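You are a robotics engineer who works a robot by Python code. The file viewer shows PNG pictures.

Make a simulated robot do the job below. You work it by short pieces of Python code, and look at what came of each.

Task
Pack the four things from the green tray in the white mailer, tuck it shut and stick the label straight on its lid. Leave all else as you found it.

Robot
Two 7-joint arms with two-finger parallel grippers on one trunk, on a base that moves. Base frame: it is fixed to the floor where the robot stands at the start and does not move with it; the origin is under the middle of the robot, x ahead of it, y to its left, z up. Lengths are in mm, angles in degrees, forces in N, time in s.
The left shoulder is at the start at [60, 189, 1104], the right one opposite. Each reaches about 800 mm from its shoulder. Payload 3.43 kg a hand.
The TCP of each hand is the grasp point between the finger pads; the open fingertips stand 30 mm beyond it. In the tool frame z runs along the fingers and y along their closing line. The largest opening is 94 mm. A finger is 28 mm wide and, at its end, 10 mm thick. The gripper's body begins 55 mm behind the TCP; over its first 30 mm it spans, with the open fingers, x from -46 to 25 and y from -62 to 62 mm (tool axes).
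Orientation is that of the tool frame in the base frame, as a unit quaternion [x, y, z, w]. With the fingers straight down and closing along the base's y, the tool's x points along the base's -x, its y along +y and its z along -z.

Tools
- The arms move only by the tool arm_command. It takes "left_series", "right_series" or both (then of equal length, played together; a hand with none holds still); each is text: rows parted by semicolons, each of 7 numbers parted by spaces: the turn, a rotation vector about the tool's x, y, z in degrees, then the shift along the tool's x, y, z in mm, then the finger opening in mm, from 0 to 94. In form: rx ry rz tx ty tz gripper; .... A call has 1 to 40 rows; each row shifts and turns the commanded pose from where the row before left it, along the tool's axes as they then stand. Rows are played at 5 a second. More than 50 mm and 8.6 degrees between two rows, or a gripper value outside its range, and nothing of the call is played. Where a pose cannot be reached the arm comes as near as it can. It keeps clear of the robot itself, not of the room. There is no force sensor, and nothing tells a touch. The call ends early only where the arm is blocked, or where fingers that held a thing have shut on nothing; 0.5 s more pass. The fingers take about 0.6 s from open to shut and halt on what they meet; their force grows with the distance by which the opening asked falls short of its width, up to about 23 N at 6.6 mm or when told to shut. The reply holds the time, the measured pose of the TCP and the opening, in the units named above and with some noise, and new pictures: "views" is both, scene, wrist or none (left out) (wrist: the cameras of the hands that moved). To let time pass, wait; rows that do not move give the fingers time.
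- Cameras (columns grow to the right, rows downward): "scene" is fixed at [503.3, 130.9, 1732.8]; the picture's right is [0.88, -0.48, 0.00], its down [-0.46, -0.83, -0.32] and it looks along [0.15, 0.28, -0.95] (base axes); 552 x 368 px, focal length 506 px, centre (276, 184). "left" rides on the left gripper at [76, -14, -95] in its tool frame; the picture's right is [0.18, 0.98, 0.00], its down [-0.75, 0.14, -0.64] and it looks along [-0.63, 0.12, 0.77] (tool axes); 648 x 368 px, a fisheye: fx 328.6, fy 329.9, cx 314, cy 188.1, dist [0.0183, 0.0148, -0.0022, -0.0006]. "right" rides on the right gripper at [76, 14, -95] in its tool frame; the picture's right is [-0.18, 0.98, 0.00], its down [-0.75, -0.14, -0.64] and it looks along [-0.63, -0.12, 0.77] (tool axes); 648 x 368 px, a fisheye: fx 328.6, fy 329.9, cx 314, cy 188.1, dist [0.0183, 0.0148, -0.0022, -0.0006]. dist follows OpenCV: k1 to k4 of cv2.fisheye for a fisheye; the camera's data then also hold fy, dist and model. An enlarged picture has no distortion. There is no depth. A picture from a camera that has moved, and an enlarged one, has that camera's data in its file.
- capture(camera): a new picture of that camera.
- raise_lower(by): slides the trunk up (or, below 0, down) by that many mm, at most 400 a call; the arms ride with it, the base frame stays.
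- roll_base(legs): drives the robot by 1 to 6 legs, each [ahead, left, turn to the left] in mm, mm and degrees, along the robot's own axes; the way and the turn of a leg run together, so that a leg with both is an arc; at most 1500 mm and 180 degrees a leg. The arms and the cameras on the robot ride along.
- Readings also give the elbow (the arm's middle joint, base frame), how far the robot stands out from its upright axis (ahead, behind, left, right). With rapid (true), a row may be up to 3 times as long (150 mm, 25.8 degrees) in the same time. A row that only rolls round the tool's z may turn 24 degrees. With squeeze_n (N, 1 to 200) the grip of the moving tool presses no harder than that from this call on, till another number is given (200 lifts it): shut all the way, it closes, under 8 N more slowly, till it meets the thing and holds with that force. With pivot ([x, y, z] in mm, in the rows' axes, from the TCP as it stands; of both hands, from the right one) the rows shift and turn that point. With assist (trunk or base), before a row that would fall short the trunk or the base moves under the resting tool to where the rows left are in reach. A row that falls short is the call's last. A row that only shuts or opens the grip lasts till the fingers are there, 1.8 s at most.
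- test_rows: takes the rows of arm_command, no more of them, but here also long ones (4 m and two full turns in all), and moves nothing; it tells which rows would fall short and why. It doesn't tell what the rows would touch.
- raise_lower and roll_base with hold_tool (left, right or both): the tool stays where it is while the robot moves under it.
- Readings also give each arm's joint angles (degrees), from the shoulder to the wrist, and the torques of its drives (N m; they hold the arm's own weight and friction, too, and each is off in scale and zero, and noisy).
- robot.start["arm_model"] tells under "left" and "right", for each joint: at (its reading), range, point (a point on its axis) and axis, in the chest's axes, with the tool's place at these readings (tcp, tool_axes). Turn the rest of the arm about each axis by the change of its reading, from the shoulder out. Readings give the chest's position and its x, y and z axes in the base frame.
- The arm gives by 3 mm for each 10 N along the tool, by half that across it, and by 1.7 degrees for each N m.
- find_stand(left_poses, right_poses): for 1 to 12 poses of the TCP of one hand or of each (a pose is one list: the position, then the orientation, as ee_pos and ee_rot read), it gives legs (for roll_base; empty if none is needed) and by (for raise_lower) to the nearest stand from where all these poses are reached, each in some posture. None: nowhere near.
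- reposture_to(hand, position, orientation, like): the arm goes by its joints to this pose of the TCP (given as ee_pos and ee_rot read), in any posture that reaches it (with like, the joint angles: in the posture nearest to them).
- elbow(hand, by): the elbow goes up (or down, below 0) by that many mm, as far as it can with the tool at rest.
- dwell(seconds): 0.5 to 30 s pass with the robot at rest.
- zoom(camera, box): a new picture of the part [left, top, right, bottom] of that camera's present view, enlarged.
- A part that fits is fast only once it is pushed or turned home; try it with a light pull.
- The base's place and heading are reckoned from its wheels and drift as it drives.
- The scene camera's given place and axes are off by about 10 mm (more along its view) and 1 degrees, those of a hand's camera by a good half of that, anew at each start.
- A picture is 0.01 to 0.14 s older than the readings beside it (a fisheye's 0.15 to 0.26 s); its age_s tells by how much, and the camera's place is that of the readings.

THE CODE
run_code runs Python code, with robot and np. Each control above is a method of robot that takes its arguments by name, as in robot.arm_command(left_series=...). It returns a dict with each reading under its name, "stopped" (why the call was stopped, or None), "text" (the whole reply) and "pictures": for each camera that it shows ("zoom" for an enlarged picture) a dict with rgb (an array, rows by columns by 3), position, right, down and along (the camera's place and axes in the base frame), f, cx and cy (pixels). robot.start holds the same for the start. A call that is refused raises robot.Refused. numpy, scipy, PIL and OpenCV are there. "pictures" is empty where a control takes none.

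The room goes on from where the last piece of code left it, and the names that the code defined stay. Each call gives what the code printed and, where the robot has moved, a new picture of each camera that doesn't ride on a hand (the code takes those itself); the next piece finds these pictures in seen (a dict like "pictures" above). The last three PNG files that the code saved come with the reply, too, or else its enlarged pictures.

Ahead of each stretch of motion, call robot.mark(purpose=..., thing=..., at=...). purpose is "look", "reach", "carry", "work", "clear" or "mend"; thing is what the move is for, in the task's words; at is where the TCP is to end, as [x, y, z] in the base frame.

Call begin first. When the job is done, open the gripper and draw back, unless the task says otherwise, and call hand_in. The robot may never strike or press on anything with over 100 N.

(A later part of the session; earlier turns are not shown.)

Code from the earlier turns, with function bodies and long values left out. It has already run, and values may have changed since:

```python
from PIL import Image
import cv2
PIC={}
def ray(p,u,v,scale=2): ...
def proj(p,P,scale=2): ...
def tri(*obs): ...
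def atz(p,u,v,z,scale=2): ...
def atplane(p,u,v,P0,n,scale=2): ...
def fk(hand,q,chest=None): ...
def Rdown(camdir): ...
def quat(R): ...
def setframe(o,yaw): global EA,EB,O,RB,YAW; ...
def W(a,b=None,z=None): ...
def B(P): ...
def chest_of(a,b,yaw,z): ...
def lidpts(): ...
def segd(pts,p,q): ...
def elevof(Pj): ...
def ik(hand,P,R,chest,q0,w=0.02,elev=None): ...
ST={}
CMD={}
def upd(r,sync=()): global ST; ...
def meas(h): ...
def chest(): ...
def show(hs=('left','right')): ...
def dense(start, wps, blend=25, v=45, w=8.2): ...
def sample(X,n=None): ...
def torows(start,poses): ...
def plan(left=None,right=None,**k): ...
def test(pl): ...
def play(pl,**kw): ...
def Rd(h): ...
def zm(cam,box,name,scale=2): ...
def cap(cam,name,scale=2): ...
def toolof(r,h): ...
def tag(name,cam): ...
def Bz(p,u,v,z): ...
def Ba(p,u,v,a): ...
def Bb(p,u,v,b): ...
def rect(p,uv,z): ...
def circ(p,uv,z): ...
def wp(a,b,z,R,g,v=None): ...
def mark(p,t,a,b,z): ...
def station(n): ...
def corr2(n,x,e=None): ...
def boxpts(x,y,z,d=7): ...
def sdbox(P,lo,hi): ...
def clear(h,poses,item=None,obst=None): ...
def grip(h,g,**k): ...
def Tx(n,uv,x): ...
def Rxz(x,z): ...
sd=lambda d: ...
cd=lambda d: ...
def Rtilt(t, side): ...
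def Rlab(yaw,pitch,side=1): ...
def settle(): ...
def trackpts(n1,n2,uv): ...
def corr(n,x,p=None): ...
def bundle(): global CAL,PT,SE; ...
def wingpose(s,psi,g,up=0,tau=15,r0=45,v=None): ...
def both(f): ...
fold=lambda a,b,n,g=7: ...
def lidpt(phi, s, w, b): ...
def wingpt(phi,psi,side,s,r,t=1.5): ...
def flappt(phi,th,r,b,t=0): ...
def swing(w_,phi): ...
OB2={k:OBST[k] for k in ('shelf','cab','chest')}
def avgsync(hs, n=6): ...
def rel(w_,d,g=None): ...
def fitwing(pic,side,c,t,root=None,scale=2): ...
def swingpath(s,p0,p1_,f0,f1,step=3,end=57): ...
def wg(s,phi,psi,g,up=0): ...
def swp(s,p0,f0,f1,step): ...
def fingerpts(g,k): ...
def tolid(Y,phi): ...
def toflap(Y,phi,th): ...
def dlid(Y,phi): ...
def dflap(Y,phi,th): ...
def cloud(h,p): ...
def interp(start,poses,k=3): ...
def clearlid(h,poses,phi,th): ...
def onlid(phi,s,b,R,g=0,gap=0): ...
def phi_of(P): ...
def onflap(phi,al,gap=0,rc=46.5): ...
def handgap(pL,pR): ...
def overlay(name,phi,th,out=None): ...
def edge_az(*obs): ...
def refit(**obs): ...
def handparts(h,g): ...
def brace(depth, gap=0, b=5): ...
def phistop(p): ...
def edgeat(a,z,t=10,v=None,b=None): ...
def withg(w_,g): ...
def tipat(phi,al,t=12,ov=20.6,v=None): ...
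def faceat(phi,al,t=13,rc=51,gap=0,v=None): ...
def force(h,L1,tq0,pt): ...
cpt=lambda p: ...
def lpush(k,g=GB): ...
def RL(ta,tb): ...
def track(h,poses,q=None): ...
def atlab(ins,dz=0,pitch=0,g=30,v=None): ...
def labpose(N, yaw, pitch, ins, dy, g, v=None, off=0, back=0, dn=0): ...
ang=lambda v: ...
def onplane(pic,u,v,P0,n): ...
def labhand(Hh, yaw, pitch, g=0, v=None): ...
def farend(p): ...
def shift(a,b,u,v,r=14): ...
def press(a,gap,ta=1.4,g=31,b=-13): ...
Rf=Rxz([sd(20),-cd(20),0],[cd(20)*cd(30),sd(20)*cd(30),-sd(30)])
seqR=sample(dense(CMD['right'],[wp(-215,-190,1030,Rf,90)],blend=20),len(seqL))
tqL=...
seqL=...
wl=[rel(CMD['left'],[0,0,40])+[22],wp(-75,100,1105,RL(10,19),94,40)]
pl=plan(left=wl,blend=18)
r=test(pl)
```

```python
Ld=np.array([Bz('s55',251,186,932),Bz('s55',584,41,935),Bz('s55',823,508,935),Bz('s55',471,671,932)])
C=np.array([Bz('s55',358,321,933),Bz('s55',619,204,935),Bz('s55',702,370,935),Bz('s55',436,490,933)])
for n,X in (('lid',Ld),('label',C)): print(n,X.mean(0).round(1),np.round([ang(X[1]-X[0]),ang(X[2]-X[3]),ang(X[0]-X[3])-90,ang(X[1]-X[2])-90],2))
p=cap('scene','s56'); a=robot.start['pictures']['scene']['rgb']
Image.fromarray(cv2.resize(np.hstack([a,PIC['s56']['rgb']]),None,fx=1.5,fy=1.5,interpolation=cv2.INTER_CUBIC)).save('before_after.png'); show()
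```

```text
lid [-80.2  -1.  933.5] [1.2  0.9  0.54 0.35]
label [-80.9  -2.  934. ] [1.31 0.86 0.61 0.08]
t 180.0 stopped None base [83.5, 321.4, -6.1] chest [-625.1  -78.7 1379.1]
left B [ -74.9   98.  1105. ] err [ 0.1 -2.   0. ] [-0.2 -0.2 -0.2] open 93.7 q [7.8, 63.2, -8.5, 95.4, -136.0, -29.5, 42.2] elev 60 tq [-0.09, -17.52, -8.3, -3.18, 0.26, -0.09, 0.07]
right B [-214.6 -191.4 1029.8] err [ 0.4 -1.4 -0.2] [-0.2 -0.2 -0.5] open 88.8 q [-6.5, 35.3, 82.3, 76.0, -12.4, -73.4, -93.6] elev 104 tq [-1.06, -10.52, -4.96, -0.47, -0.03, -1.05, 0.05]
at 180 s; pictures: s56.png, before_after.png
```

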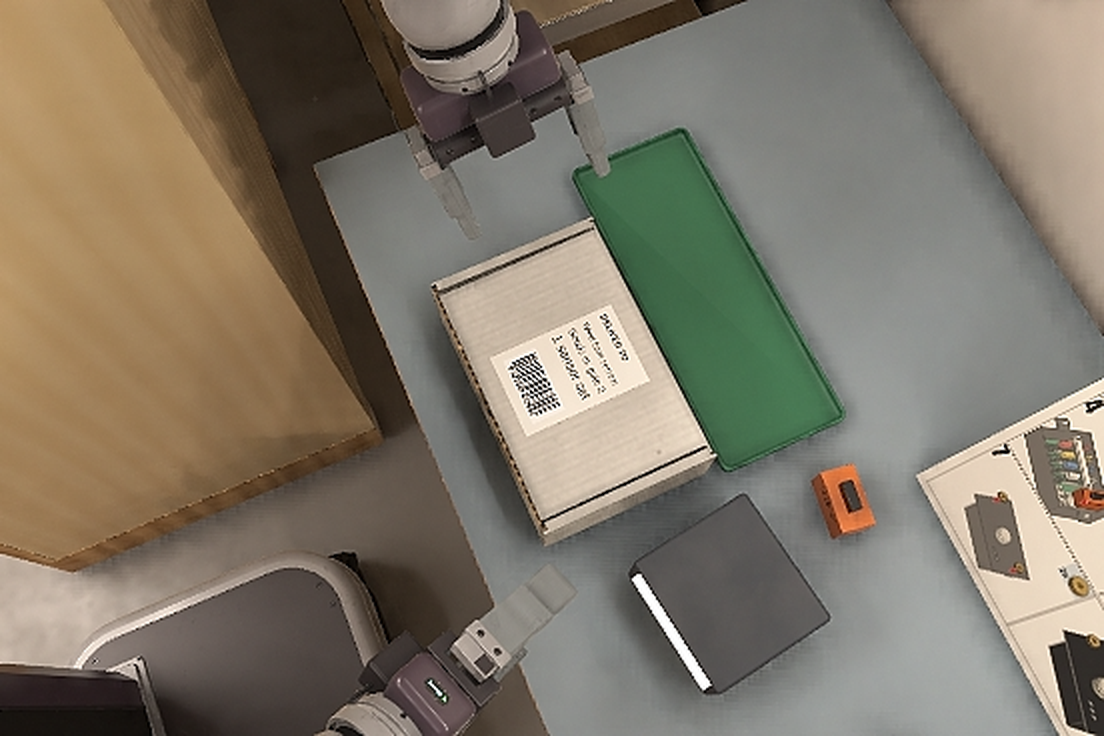

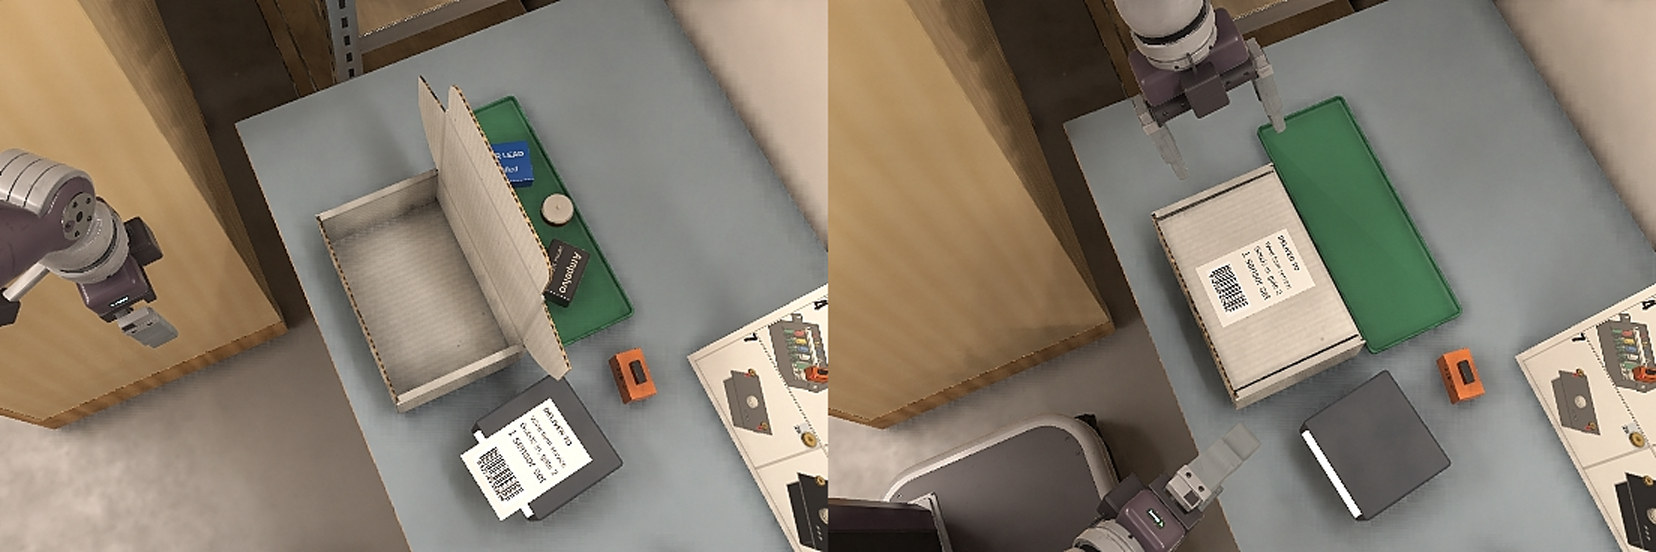

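Request:
hand_in()

```text
Handed in.
```

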